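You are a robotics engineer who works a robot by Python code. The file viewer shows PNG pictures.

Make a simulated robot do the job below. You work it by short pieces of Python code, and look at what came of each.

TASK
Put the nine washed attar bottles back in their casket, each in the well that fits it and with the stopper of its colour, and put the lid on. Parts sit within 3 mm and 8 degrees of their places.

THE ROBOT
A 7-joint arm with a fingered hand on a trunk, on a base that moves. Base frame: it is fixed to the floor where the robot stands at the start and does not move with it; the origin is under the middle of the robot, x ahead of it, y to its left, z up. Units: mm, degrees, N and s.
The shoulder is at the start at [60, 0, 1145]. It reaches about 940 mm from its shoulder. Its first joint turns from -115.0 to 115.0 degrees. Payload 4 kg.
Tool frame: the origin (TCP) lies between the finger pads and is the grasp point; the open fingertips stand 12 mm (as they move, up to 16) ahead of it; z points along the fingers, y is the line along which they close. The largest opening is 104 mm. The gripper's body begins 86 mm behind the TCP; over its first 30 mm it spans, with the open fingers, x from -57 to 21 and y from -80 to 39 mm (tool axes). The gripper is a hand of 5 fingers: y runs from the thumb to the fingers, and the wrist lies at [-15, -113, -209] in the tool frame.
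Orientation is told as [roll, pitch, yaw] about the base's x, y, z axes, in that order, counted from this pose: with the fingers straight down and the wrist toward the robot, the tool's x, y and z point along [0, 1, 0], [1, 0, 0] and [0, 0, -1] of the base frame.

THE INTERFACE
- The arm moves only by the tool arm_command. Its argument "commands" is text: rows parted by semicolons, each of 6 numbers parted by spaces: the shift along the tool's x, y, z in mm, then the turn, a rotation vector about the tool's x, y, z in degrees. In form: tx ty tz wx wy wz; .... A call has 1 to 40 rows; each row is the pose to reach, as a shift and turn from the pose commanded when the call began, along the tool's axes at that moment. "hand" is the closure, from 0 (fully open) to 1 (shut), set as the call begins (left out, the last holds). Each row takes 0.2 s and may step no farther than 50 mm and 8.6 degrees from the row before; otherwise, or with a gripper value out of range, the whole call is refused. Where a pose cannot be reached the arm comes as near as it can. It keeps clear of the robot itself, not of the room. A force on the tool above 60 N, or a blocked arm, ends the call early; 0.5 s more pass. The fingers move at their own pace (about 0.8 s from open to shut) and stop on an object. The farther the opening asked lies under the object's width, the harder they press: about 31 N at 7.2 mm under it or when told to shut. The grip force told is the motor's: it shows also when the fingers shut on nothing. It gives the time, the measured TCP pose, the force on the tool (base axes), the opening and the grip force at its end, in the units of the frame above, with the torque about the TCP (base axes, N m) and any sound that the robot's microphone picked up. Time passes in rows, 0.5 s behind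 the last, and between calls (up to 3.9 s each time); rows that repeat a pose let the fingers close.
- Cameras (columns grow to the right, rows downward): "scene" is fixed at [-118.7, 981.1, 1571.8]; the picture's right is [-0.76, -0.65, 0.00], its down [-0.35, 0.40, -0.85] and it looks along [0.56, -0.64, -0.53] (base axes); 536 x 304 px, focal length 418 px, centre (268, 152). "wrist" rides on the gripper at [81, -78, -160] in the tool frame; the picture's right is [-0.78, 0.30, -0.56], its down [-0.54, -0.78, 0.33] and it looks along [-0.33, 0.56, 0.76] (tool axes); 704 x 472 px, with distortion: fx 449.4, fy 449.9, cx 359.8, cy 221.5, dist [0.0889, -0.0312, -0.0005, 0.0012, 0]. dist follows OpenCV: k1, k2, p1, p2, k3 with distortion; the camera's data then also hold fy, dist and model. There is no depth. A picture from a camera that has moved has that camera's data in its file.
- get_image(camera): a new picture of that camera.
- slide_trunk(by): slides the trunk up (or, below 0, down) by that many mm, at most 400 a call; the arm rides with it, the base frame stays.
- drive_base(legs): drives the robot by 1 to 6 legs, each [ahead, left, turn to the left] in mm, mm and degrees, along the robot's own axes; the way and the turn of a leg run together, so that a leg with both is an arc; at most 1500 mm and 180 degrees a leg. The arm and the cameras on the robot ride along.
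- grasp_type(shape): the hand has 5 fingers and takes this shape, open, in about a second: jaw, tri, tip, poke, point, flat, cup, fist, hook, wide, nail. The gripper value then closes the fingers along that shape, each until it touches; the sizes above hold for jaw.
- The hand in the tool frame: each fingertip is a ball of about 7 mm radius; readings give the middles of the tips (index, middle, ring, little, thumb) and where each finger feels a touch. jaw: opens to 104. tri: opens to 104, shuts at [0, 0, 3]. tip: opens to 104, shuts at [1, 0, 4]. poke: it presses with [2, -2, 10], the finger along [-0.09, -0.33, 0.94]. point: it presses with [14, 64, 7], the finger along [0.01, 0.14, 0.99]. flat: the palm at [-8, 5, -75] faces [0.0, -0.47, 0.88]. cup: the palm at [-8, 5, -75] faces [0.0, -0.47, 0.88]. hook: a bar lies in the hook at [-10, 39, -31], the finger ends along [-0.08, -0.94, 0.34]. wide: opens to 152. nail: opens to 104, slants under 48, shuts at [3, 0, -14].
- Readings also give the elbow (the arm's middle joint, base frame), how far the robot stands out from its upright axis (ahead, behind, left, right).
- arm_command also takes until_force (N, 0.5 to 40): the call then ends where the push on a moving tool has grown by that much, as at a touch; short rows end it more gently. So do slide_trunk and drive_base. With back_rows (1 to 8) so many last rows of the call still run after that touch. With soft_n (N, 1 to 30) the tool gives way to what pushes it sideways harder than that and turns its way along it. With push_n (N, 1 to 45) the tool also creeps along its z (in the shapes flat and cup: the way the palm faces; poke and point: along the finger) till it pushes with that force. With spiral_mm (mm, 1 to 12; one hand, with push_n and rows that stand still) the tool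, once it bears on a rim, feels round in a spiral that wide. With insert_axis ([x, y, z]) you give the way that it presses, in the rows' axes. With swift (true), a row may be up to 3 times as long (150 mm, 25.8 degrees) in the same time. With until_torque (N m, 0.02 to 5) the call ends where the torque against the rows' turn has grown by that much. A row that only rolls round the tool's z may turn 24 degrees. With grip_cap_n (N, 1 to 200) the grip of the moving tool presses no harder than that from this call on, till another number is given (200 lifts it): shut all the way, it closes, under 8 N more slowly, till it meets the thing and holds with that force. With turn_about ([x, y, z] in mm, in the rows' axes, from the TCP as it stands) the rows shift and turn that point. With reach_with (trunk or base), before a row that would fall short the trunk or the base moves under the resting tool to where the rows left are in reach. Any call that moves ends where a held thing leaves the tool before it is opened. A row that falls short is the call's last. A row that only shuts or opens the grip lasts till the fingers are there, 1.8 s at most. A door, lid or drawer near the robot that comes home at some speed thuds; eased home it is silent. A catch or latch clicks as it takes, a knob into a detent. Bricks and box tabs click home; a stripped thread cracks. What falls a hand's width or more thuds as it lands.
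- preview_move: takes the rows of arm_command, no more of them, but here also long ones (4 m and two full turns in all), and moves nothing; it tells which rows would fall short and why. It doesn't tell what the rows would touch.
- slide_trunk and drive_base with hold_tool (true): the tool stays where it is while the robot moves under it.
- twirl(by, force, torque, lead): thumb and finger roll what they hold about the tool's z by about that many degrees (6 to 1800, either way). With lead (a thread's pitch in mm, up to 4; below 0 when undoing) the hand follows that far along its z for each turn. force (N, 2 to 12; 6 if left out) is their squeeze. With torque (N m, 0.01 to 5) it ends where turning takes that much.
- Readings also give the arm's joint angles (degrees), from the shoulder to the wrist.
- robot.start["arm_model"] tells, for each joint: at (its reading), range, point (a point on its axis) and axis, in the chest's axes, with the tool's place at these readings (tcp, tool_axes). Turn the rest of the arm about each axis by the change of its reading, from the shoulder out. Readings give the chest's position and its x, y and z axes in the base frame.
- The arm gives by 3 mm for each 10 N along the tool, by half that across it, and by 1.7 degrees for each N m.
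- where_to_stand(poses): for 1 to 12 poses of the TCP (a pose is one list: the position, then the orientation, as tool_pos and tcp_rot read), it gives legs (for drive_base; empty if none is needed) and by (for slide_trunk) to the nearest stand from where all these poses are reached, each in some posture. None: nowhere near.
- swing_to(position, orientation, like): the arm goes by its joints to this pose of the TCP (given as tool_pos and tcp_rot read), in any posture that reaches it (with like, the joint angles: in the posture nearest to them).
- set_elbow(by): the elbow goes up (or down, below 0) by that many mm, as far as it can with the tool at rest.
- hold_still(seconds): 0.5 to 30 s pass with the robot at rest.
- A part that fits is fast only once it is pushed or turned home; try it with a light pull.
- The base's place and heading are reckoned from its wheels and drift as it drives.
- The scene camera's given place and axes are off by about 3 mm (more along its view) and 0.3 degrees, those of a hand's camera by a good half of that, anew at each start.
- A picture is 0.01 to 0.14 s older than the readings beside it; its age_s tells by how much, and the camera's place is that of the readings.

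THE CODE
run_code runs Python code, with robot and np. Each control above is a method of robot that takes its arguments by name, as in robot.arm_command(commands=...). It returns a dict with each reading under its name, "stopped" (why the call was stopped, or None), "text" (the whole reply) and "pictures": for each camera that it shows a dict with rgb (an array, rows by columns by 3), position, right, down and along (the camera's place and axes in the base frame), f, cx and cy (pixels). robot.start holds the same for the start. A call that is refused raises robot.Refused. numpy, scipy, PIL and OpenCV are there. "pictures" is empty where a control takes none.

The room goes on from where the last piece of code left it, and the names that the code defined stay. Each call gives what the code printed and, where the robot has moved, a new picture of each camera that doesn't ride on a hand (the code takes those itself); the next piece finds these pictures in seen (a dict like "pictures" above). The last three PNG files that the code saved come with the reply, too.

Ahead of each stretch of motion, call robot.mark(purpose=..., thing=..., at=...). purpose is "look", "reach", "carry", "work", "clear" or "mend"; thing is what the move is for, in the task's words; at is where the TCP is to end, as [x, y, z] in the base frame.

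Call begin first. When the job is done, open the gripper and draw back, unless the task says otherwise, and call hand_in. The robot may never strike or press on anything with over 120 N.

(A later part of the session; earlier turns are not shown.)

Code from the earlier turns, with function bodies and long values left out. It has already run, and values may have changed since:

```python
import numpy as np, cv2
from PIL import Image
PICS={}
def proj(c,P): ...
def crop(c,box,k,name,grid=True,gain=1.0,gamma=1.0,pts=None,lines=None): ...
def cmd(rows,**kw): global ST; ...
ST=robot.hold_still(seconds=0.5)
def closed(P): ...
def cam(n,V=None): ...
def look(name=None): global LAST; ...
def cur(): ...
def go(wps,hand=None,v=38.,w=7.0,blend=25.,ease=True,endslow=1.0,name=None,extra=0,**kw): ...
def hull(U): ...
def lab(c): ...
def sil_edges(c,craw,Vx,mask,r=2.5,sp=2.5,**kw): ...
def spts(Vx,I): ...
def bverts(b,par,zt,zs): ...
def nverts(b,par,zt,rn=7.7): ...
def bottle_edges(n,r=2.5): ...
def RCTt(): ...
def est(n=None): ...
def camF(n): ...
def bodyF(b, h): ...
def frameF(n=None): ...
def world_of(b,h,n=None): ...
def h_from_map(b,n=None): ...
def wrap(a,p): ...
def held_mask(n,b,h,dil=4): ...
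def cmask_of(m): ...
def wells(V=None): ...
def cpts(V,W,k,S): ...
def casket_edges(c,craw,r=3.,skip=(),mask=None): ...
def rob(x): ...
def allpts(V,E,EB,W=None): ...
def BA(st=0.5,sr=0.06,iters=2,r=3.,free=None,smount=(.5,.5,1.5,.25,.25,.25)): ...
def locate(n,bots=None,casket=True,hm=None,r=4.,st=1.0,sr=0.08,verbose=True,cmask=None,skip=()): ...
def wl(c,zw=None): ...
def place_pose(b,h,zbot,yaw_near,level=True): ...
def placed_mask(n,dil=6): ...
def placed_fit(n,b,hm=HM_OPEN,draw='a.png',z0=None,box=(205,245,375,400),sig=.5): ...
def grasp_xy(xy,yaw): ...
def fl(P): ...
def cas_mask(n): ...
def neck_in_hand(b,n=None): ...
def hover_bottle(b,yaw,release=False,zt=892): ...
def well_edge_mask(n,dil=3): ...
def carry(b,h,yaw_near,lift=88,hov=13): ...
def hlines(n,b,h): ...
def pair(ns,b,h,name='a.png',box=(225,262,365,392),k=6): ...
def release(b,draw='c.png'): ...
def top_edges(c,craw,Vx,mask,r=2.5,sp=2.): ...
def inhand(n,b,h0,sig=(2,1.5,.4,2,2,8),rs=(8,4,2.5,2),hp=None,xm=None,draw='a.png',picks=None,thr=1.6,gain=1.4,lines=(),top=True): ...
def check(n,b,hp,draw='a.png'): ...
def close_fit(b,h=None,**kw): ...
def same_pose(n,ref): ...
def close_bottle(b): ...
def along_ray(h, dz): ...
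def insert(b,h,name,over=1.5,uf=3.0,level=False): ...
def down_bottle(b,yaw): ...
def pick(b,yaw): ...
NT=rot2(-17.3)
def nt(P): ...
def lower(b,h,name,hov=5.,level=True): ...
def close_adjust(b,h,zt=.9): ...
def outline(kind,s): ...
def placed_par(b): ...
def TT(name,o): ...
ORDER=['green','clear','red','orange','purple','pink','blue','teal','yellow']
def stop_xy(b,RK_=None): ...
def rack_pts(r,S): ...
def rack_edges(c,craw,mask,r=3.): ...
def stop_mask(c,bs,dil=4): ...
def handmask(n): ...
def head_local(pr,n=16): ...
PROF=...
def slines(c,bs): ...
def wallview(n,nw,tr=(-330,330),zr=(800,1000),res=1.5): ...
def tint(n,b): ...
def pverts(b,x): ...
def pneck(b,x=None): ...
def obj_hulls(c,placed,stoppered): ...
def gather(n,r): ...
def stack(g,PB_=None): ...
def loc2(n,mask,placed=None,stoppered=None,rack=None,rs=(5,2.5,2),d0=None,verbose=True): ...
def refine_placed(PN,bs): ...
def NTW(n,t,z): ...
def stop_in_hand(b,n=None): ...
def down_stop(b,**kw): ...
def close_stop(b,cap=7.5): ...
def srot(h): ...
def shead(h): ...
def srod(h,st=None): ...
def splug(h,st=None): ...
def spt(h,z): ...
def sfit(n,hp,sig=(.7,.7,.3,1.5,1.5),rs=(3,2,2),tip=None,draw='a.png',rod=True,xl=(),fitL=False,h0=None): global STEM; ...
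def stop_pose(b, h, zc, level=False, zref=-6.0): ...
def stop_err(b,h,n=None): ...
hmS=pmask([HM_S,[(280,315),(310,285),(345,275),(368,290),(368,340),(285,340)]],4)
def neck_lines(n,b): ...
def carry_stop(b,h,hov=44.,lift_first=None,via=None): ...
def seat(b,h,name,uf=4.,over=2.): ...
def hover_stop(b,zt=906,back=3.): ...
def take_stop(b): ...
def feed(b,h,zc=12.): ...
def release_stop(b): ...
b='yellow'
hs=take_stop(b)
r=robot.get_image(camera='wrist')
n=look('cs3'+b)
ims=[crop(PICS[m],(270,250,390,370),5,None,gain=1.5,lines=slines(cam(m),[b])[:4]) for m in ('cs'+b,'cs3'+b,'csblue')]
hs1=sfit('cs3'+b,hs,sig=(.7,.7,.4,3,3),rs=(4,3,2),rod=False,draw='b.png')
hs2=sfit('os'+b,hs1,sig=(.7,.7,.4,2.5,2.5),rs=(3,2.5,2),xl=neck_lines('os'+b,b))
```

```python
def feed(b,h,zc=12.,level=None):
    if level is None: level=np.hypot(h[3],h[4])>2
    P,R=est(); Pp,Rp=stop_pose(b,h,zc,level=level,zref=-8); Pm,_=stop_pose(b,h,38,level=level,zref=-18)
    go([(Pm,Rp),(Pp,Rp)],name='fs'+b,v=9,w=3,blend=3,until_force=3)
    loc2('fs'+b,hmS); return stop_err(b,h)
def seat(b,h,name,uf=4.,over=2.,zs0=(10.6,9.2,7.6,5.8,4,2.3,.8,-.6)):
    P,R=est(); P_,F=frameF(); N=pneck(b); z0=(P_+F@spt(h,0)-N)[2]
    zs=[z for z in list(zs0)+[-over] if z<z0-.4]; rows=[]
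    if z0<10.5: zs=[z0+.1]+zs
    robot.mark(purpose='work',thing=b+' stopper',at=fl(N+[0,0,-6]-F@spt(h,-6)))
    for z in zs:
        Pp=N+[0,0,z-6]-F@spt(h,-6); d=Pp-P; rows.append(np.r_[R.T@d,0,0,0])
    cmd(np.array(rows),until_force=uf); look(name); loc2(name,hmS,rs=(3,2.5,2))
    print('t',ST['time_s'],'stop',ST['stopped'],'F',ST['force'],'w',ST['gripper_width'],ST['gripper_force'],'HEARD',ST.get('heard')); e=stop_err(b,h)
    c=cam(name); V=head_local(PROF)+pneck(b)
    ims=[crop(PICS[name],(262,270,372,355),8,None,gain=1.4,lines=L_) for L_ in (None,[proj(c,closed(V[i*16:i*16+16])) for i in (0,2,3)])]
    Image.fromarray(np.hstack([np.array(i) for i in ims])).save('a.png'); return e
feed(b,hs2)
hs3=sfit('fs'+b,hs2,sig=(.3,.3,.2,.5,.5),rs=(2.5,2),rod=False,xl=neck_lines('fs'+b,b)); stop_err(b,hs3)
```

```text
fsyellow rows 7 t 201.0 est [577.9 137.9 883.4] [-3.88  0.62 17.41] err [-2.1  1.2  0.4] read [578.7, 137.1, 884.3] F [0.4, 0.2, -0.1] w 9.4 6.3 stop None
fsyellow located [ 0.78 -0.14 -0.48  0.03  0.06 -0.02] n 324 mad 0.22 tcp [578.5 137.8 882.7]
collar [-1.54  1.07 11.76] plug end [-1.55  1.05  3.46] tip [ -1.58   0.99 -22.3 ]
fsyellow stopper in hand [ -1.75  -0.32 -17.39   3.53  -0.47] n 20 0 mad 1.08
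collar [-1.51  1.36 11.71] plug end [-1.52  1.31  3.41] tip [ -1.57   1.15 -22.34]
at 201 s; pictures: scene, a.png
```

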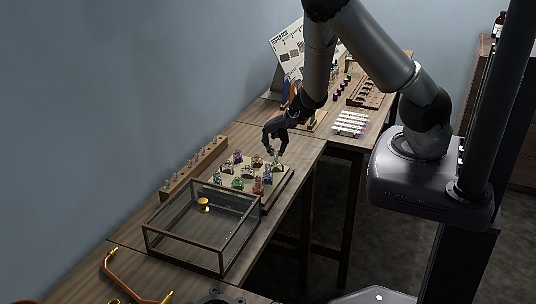

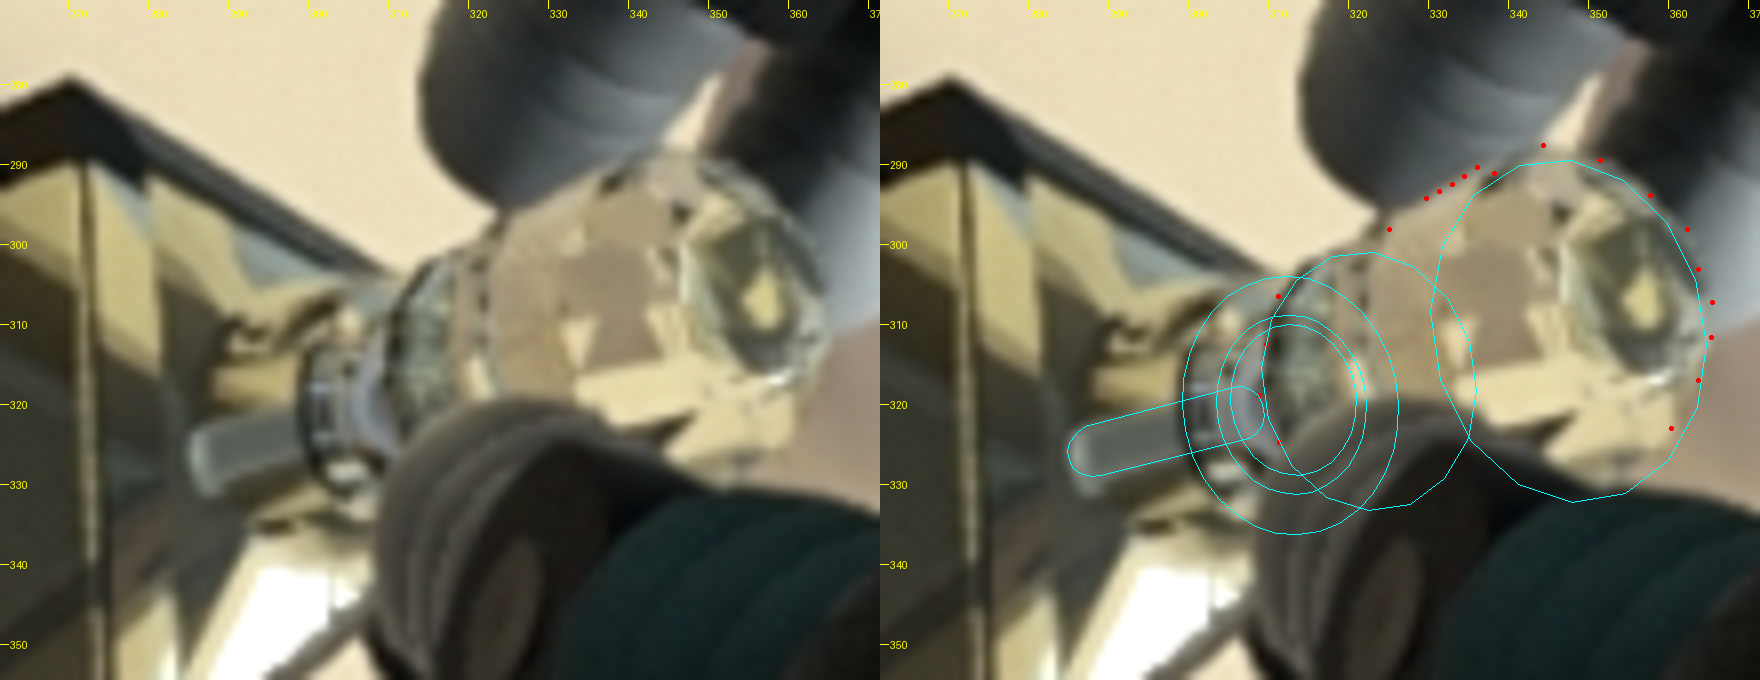

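```python
seat(b,hs3,'ss'+b,zs0=(11.2,10.2,9.0,7.6,5.8,4,2.3,.8,-.6))
```

```text
ssyellow located [ 0.72 -0.07  0.42  0.05  0.02  0.  ] n 309 mad 0.25 tcp [580.4 135.8 869.4]
t 203.6 stop None F [0.6, 0.2, 2.5] w 9.5 9.0 HEARD snap
collar [ 0.49 -0.59 -1.63] plug end [ 0.5  -0.6  -9.93] tip [  0.53  -0.64 -35.68]
at 204 s; pictures: scene, a.png
```

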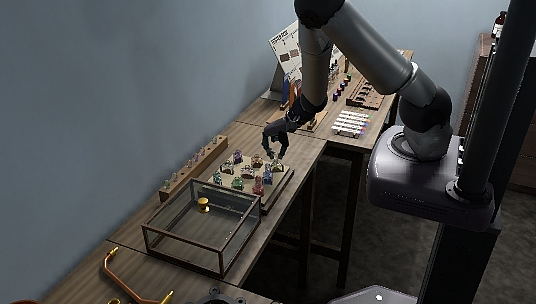

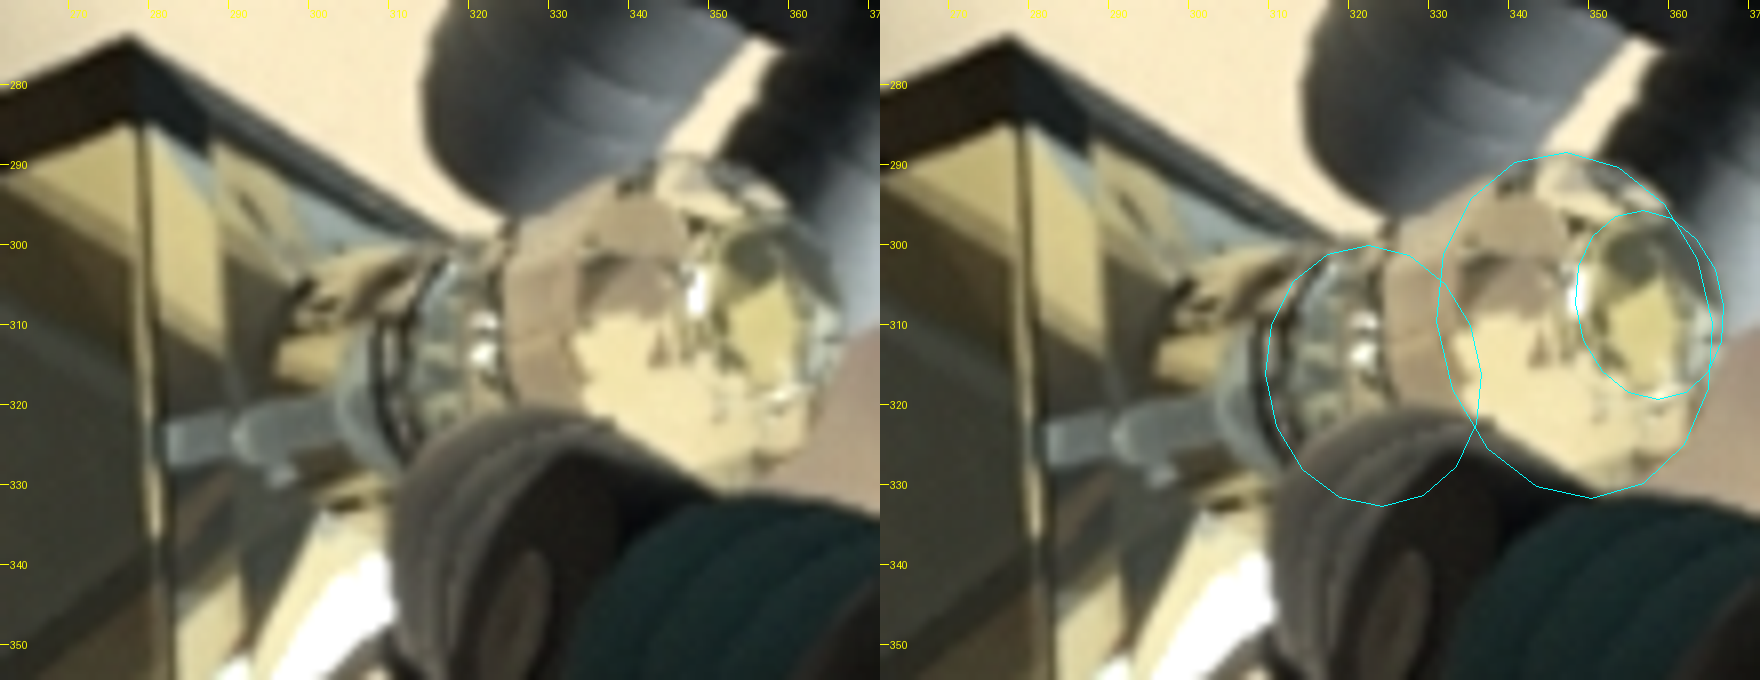

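```python
print({k:(NT@pneck(k)[:2]).round(0) for k in ORDER})
if release_stop('yellow'): hover_stop('green')
```

```text
{'green': array([661.,  92.]), 'clear': array([729.,  24.]), 'red': array([593.,  93.]), 'orange': array([660., -43.]), 'purple': array([729., -43.]), 'pink': array([660.,  24.]), 'blue': array([592.,  24.]), 'teal': array([729.,  92.]), 'yellow': array([592., -44.])}
rsyellow located [ 1.1  -0.03 -0.19  0.06  0.06 -0.02] n 302 mad 0.2 tcp [579.9 136.  868.6]
F [-0.5, -0.7, -0.2] w 28.7
hsgreen rows 14 t 208.6 est [752.4 426.9 868.2] [ 0.09  0.14 17.26] err [ 1.4 -0.1  1.7] read [752.2, 426.9, 869.1] F [0.1, 0.3, -0.3] w 28.7 0.0 stop None
hsgreen located [ 0.67  0.44  0.48 -0.   -0.01 -0.03] n 61 mad 0.2 tcp [753.1 427.3 868.7]
stopper in hand [  0.01   0.32 -44.14]
at 209 s; pictures: scene, b.png, a.png
```

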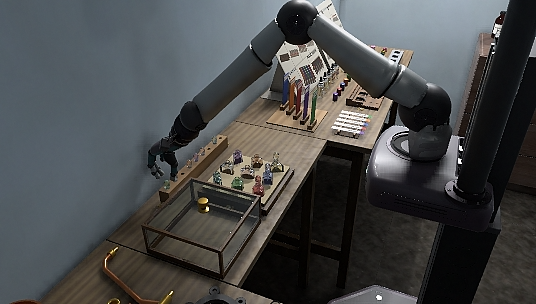

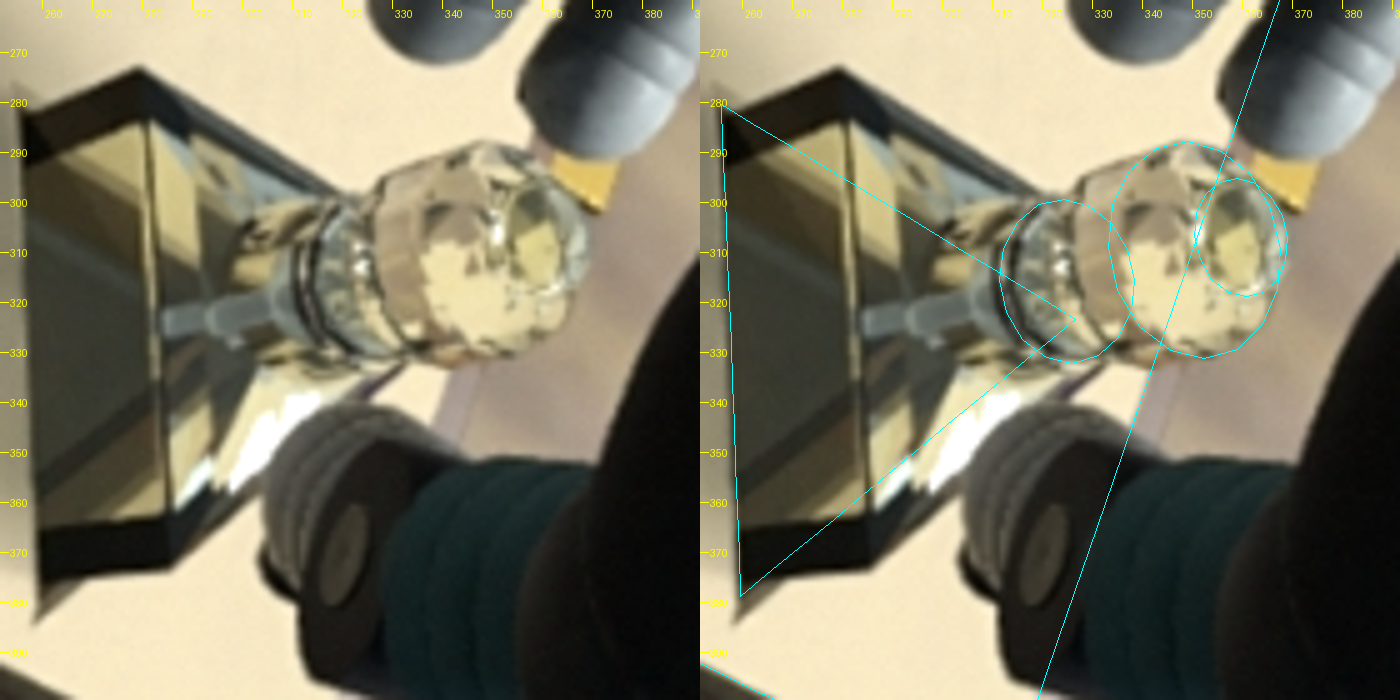

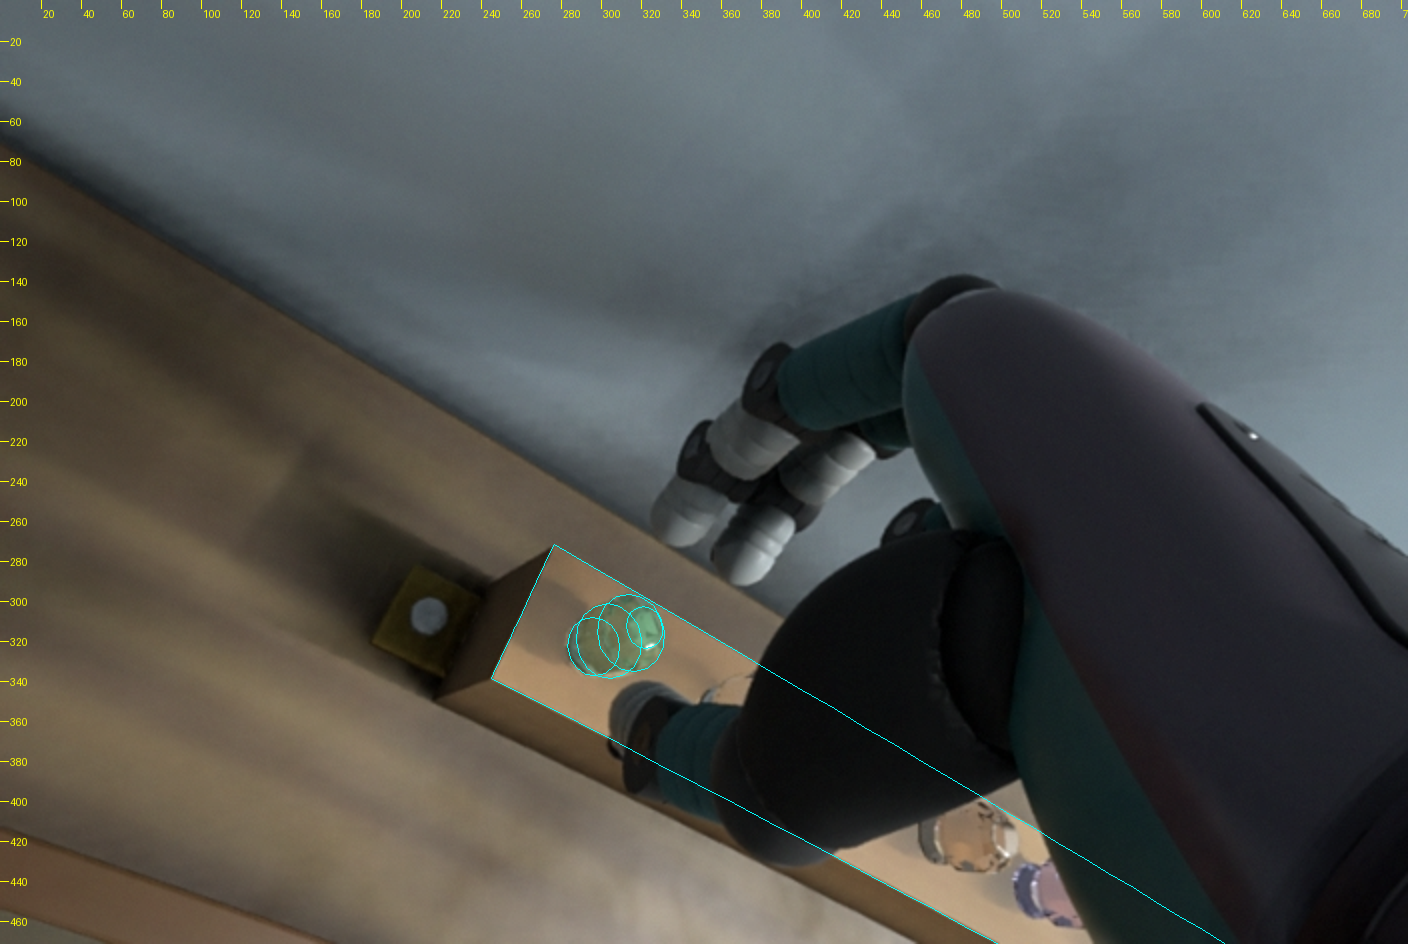

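```python
b='green'; hs=take_stop(b)
```

```text
gsgreen rows 4 t 209.8 est [753.9 426.6 840.8] [ 0.16  0.08 17.21] err [-0.  -1.2 -1.7] read [753.4, 426.0, 841.5] F [0.4, 0.1, 0.0] w 28.7 0.0 stop None
gsgreen located [ 0.33  0.55 -0.02 -0.01  0.    0.  ] n 42 mad 0.22 tcp [754.2 427.2 840.8]
stopper in hand [ -1.13   0.77 -16.21]
w 7.5 5.8 F [-1.1, -0.8, 1.0] [[5.8, 9.2, 4.3], [-5.2, 6.7, 4.2], None, None, [1.3, -8.2, 3.7]] [[9.4, 13.4, 4.9], [-9.2, 10.6, 4.2], [-25.7, -6.7, -58.7], [-36.3, -8.2, -65.5], [-0.4, -12.3, 3.2]]
[ -1.13   0.77 -16.21   0.     0.  ]
at 211 s; pictures: scene, a.png
```

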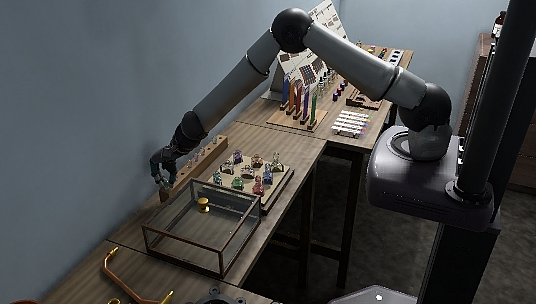

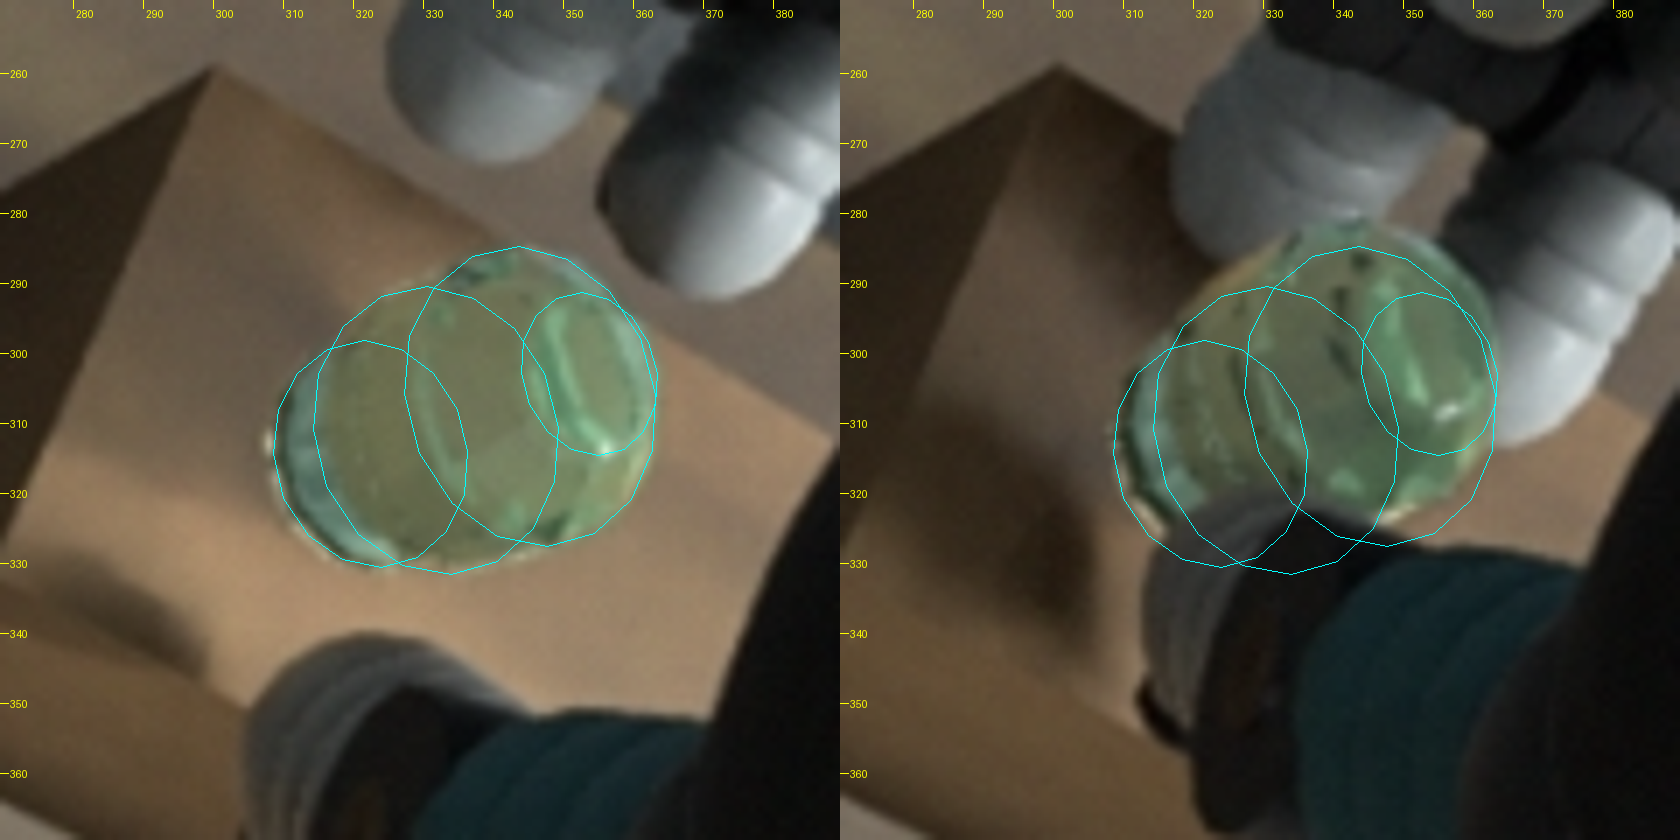

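```python
hs1=sfit('cs'+b,hs,sig=(.7,.7,.4,3,3),rs=(4,3,2),rod=False,draw=None)
carry_stop(b,hs1,via=(785,148))
hs2=sfit('os'+b,hs1,sig=(.7,.7,.4,2.5,2.5),rs=(3,2.5,2),xl=neck_lines('os'+b,b)); stop_err(b,hs2)
```

```text
csgreen stopper in hand [ -0.27   0.93 -16.1   -1.38   2.96] n 22 0 mad 0.37
osgreen rows 13 t 214.3 est [604.7 284.6 912.8] [-0.3  -0.26 17.3 ] err [0.2 0.1 0.4] read [603.5, 284.3, 913.8] F [0.0, 0.0, -0.5] w 8.4 7.5 stop None
osgreen located [-0.1  -0.14  0.15  0.03 -0.03 -0.05] n 212 mad 0.09 tcp [604.6 284.4 913. ]
osgreen stopper in hand [ -0.36   1.36 -16.18  -0.86   3.85] n 23 32 mad 0.73
collar [ 0.55  0.77 44.43] plug end [ 0.1   0.46 36.15] tip [-1.28 -0.51 10.45]
at 214 s; pictures: scene, a.png
```

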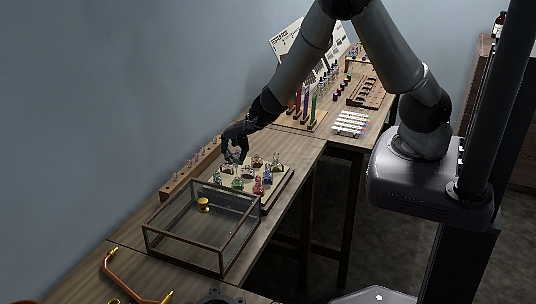

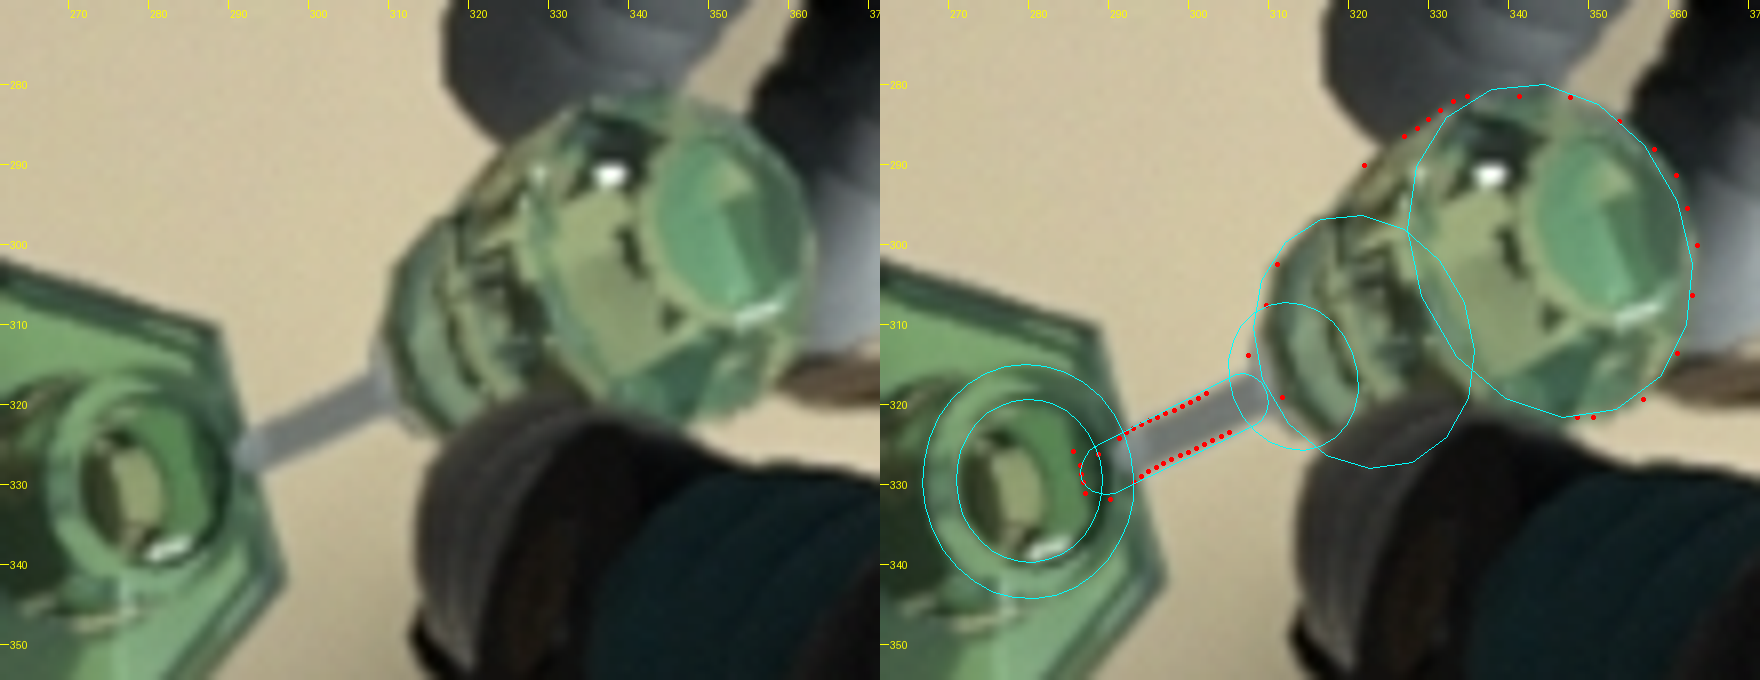

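```python
hs2=sfit('os'+b,hs1,sig=(.7,.7,.4,3.5,3.5),rs=(2,1.5),tip=np.array([293.0,326.2]),xl=neck_lines('os'+b,b)); stop_err(b,hs2)
```

```text
osgreen stopper in hand [  0.23   0.95 -16.03  -2.48   1.87] n 22 27 mad 0.59
collar [ 1.23  0.55 44.58] plug end [ 1.13  0.1  36.29] tip [ 0.81 -1.31 10.58]
at 214 s; pictures: a.png
```

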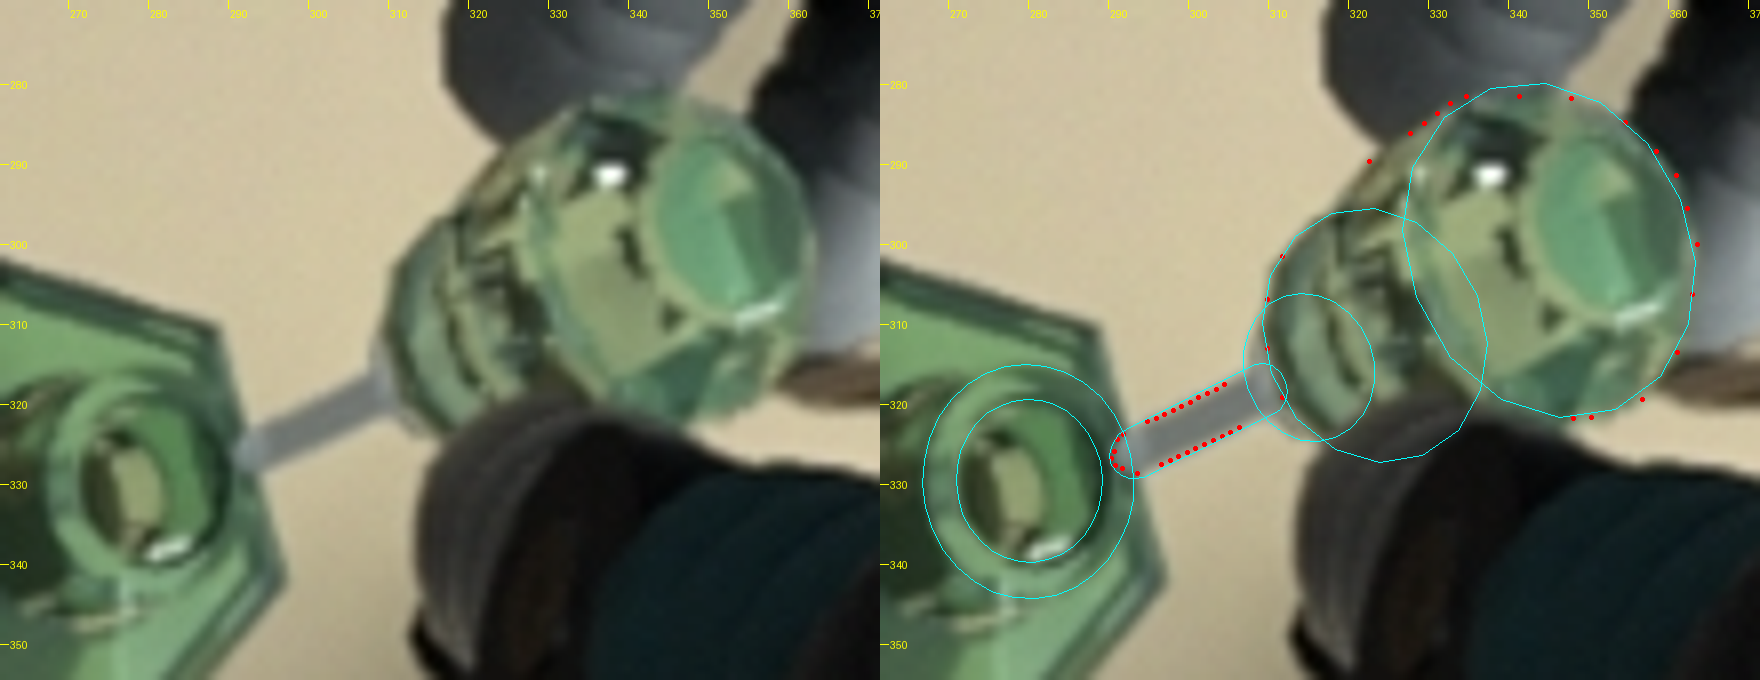

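```python
feed(b,hs2)
hs3=sfit('fs'+b,hs2,sig=(.25,.25,.2,.4,.4),rs=(2.5,2),rod=False,xl=neck_lines('fs'+b,b)); stop_err(b,hs3)
```

```text
fsgreen rows 6 t 216.4 est [602.1 283.9 879.9] [ 2.55 -1.73 17.22] err [-1.1  0.9 -0.4] read [600.7, 283.3, 880.2] F [-0.4, 0.4, -0.4] w 10.3 7.4 stop None
fsgreen located [ 0.16  0.   -0.06  0.02 -0.03 -0.06] n 182 mad 0.12 tcp [602.2 283.8 879.9]
collar [-1.01  0.81 11.56] plug end [-1.03  0.81  3.26] tip [ -1.09   0.83 -22.5 ]
fsgreen stopper in hand [  0.3    1.01 -16.01  -2.44   1.95] n 22 0 mad 0.68
collar [-0.95  0.88 11.58] plug end [-0.98  0.89  3.28] tip [ -1.08   0.92 -22.47]
at 216 s; pictures: scene, a.png
```

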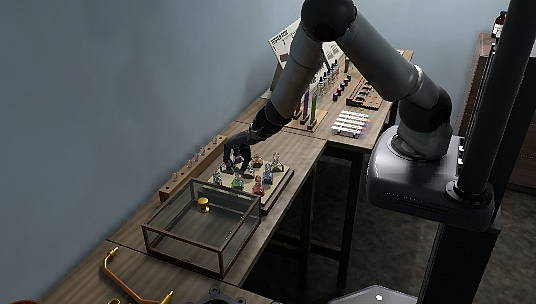

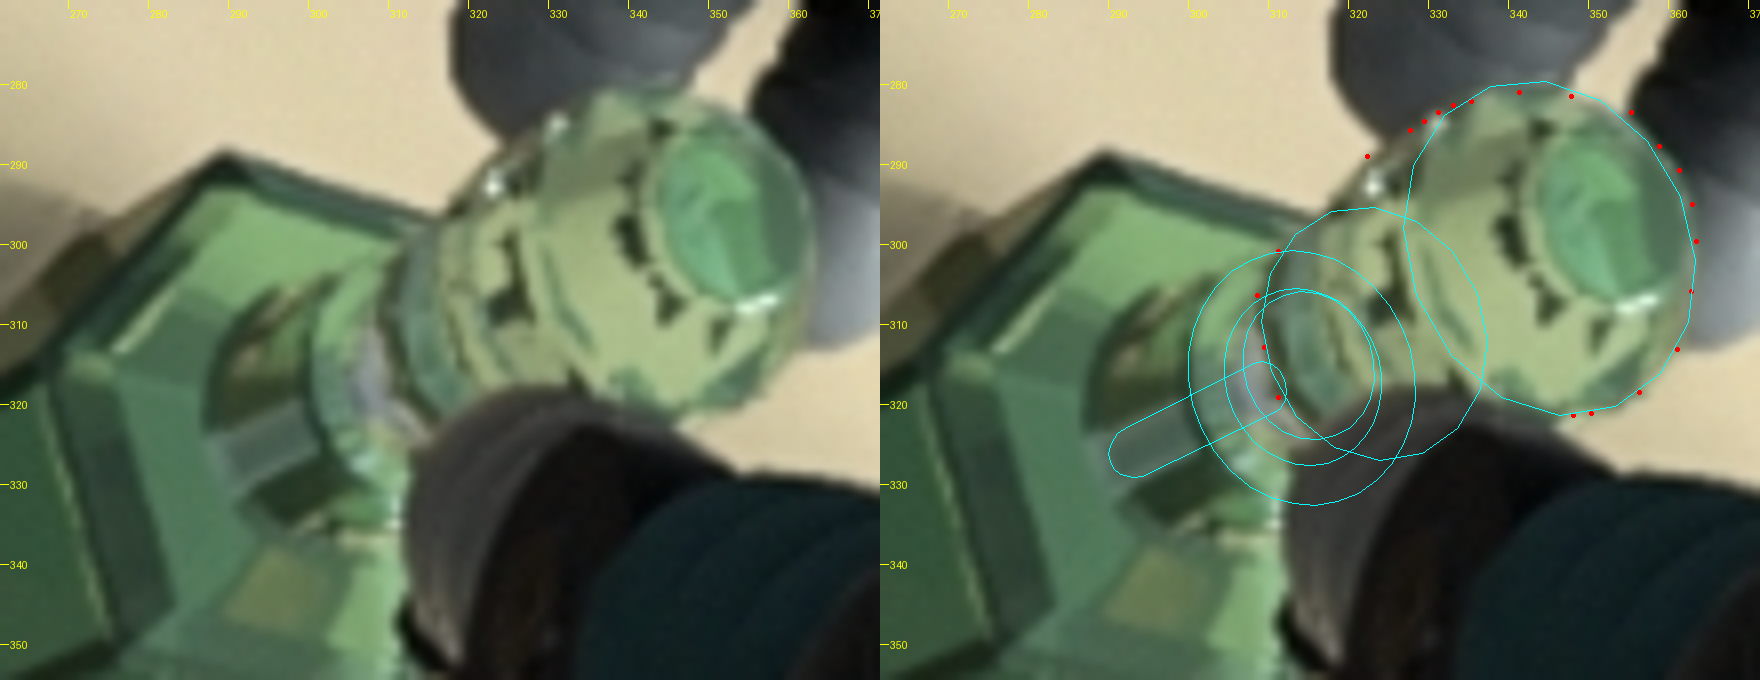

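```python
seat(b,hs3,'ss'+b)
```

```text
ssgreen located [-0.64 -0.25 -0.16  0.02 -0.   -0.  ] n 182 mad 0.15 tcp [604.2 282.9 867.2]
t 218.5 stop None F [-0.4, -0.8, 2.8] w 9.8 7.7 HEARD snap
collar [ 1.04  0.08 -1.08] plug end [ 1.02  0.1  -9.38] tip [  0.95   0.16 -35.13]
at 218 s; pictures: scene, a.png
```

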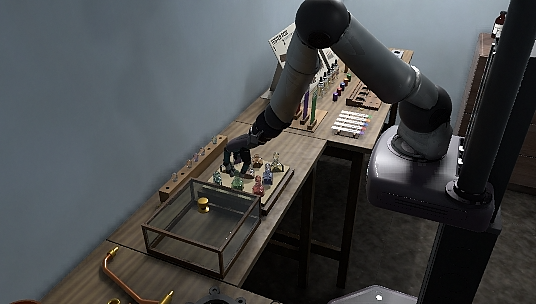

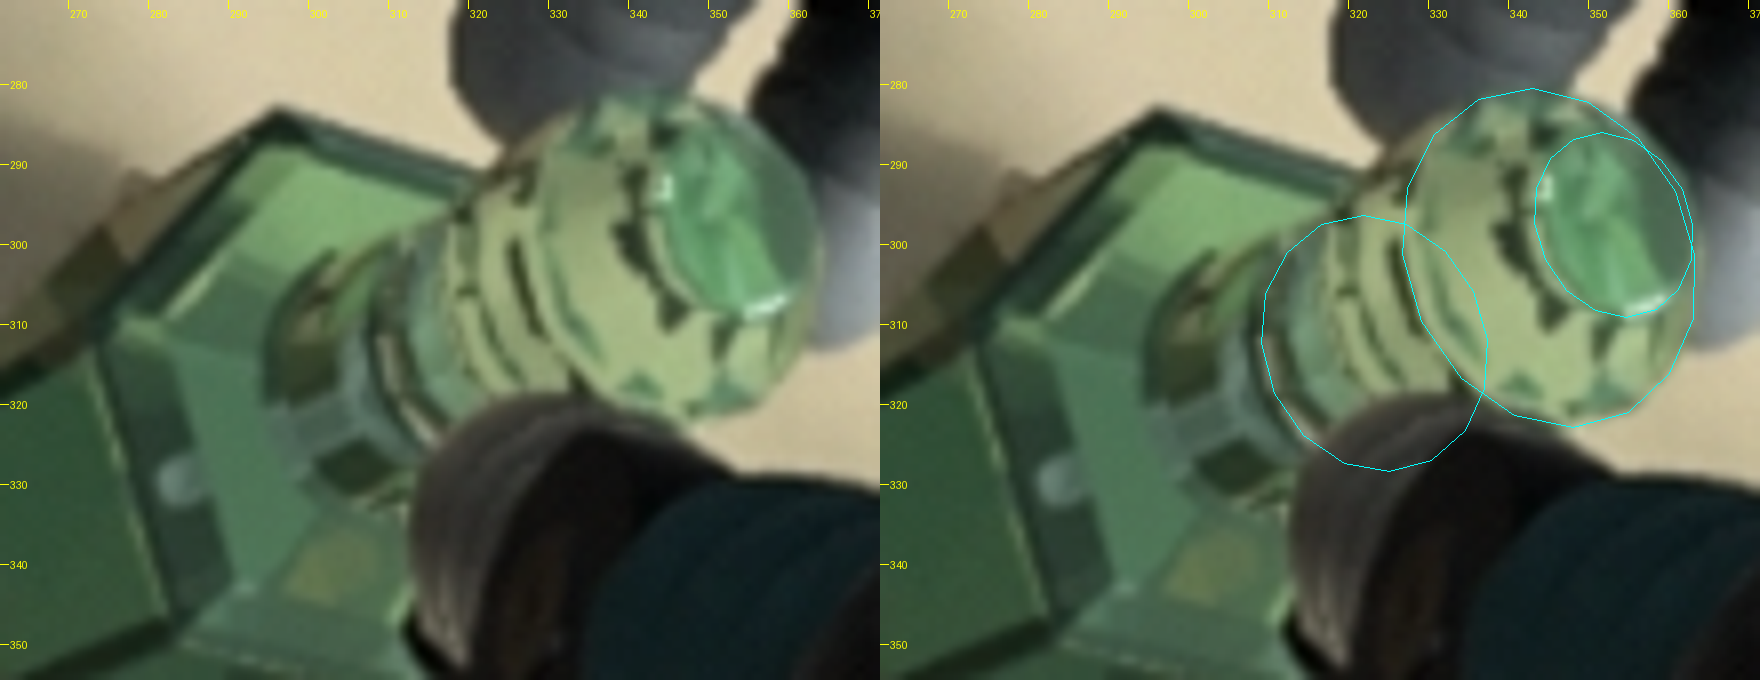

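```python
if release_stop('green'): hover_stop('pink')
```

```text
rsgreen located [-0.13 -0.14  0.06 -0.    0.01  0.02] n 196 mad 0.16 tcp [603.3 282.8 865.5]
F [0.7, 0.7, -0.8] w 29.1
hspink rows 11 t 222.8 est [811.1 234.1 865.8] [-0.1   0.23 17.33] err [ 0.7 -1.8 -0.6] read [811.1, 234.6, 866.9] F [0.3, -0.4, 0.1] w 29.1 0.0 stop None
hspink located [ 0.6   0.13 -0.05 -0.01 -0.01 -0.03] n 138 mad 0.26 tcp [811.7 234.3 865.8]
stopper in hand [  1.35   2.18 -41.24]
at 223 s; pictures: scene, b.png, a.png
```

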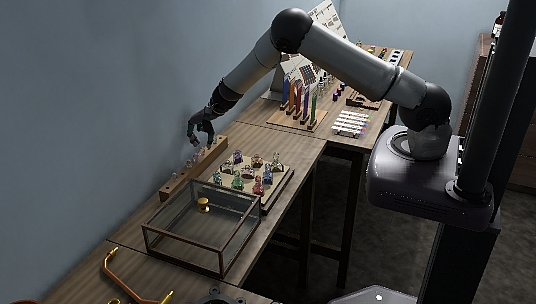

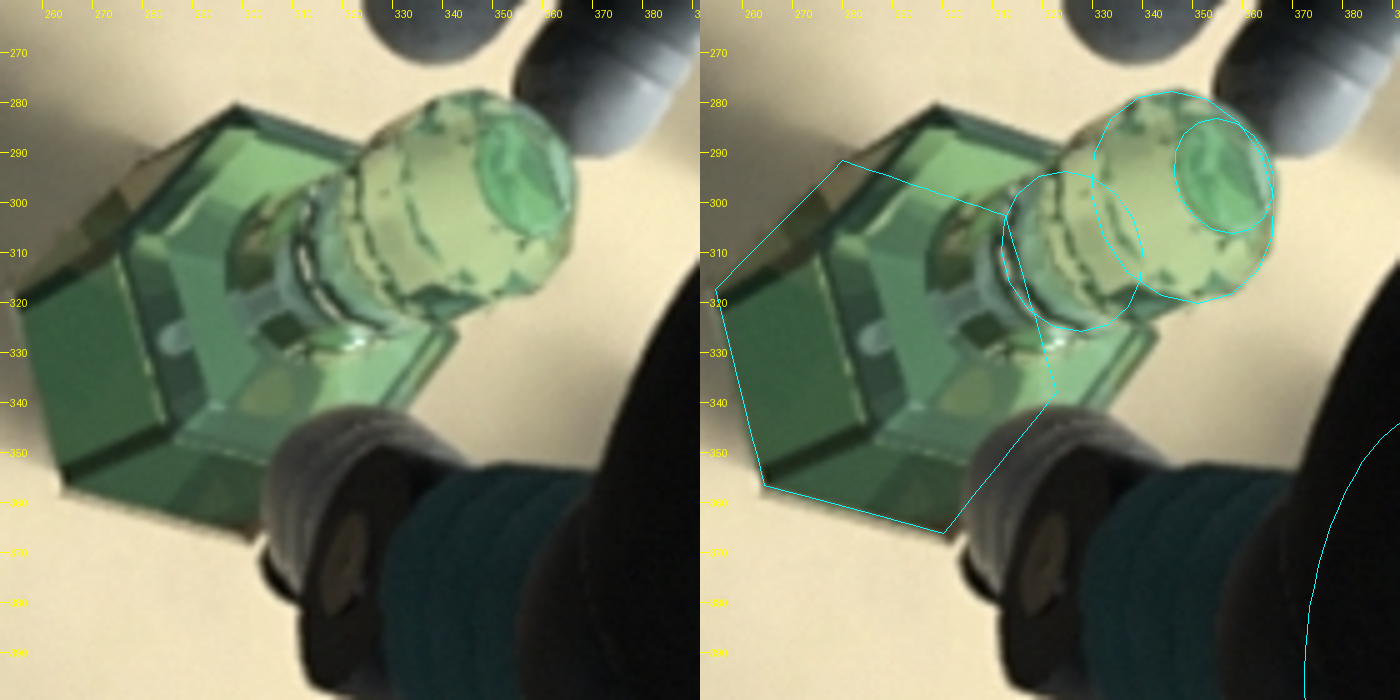

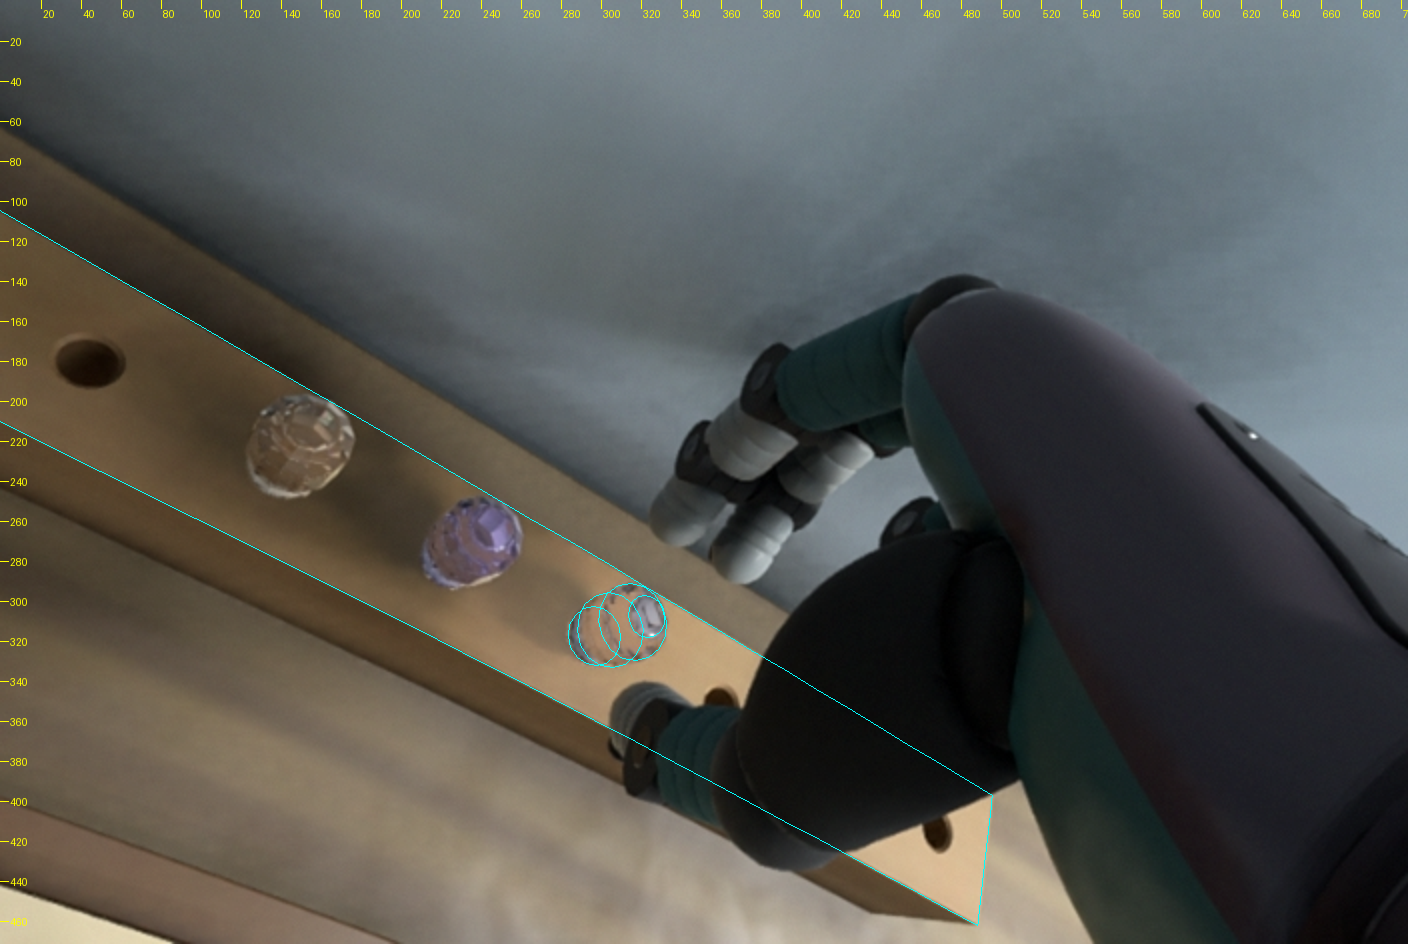

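```python
b='pink'; hs=take_stop(b)
```

```text
gspink rows 4 t 224.0 est [812.3 237.  843.4] [ 0.12 -0.2  17.32] err [-0.9  0.2  1. ] read [813.4, 236.8, 843.8] F [-0.1, 0.3, 1.0] w 29.1 0.0 stop None
gspink located [ 0.36 -0.27 -0.59  0.   -0.   -0.03] n 122 mad 0.49 tcp [812.7 236.8 842.8]
stopper in hand [ -0.55  -0.01 -18.26]
w 8.4 7.3 F [-0.4, 0.2, 0.3] [[5.9, 6.5, 4.9], [-5.5, 7.8, 3.6], None, None, [-1.4, -7.8, 2.5]] [[8.4, 8.4, 4.7], [-8.9, 11.8, 4.1], [-24.9, -7.2, -62.0], [-35.5, -7.0, -67.1], [-0.7, -13.9, 2.7]]
[ -0.55  -0.01 -18.26   0.     0.  ]
at 226 s; pictures: scene, a.png
```

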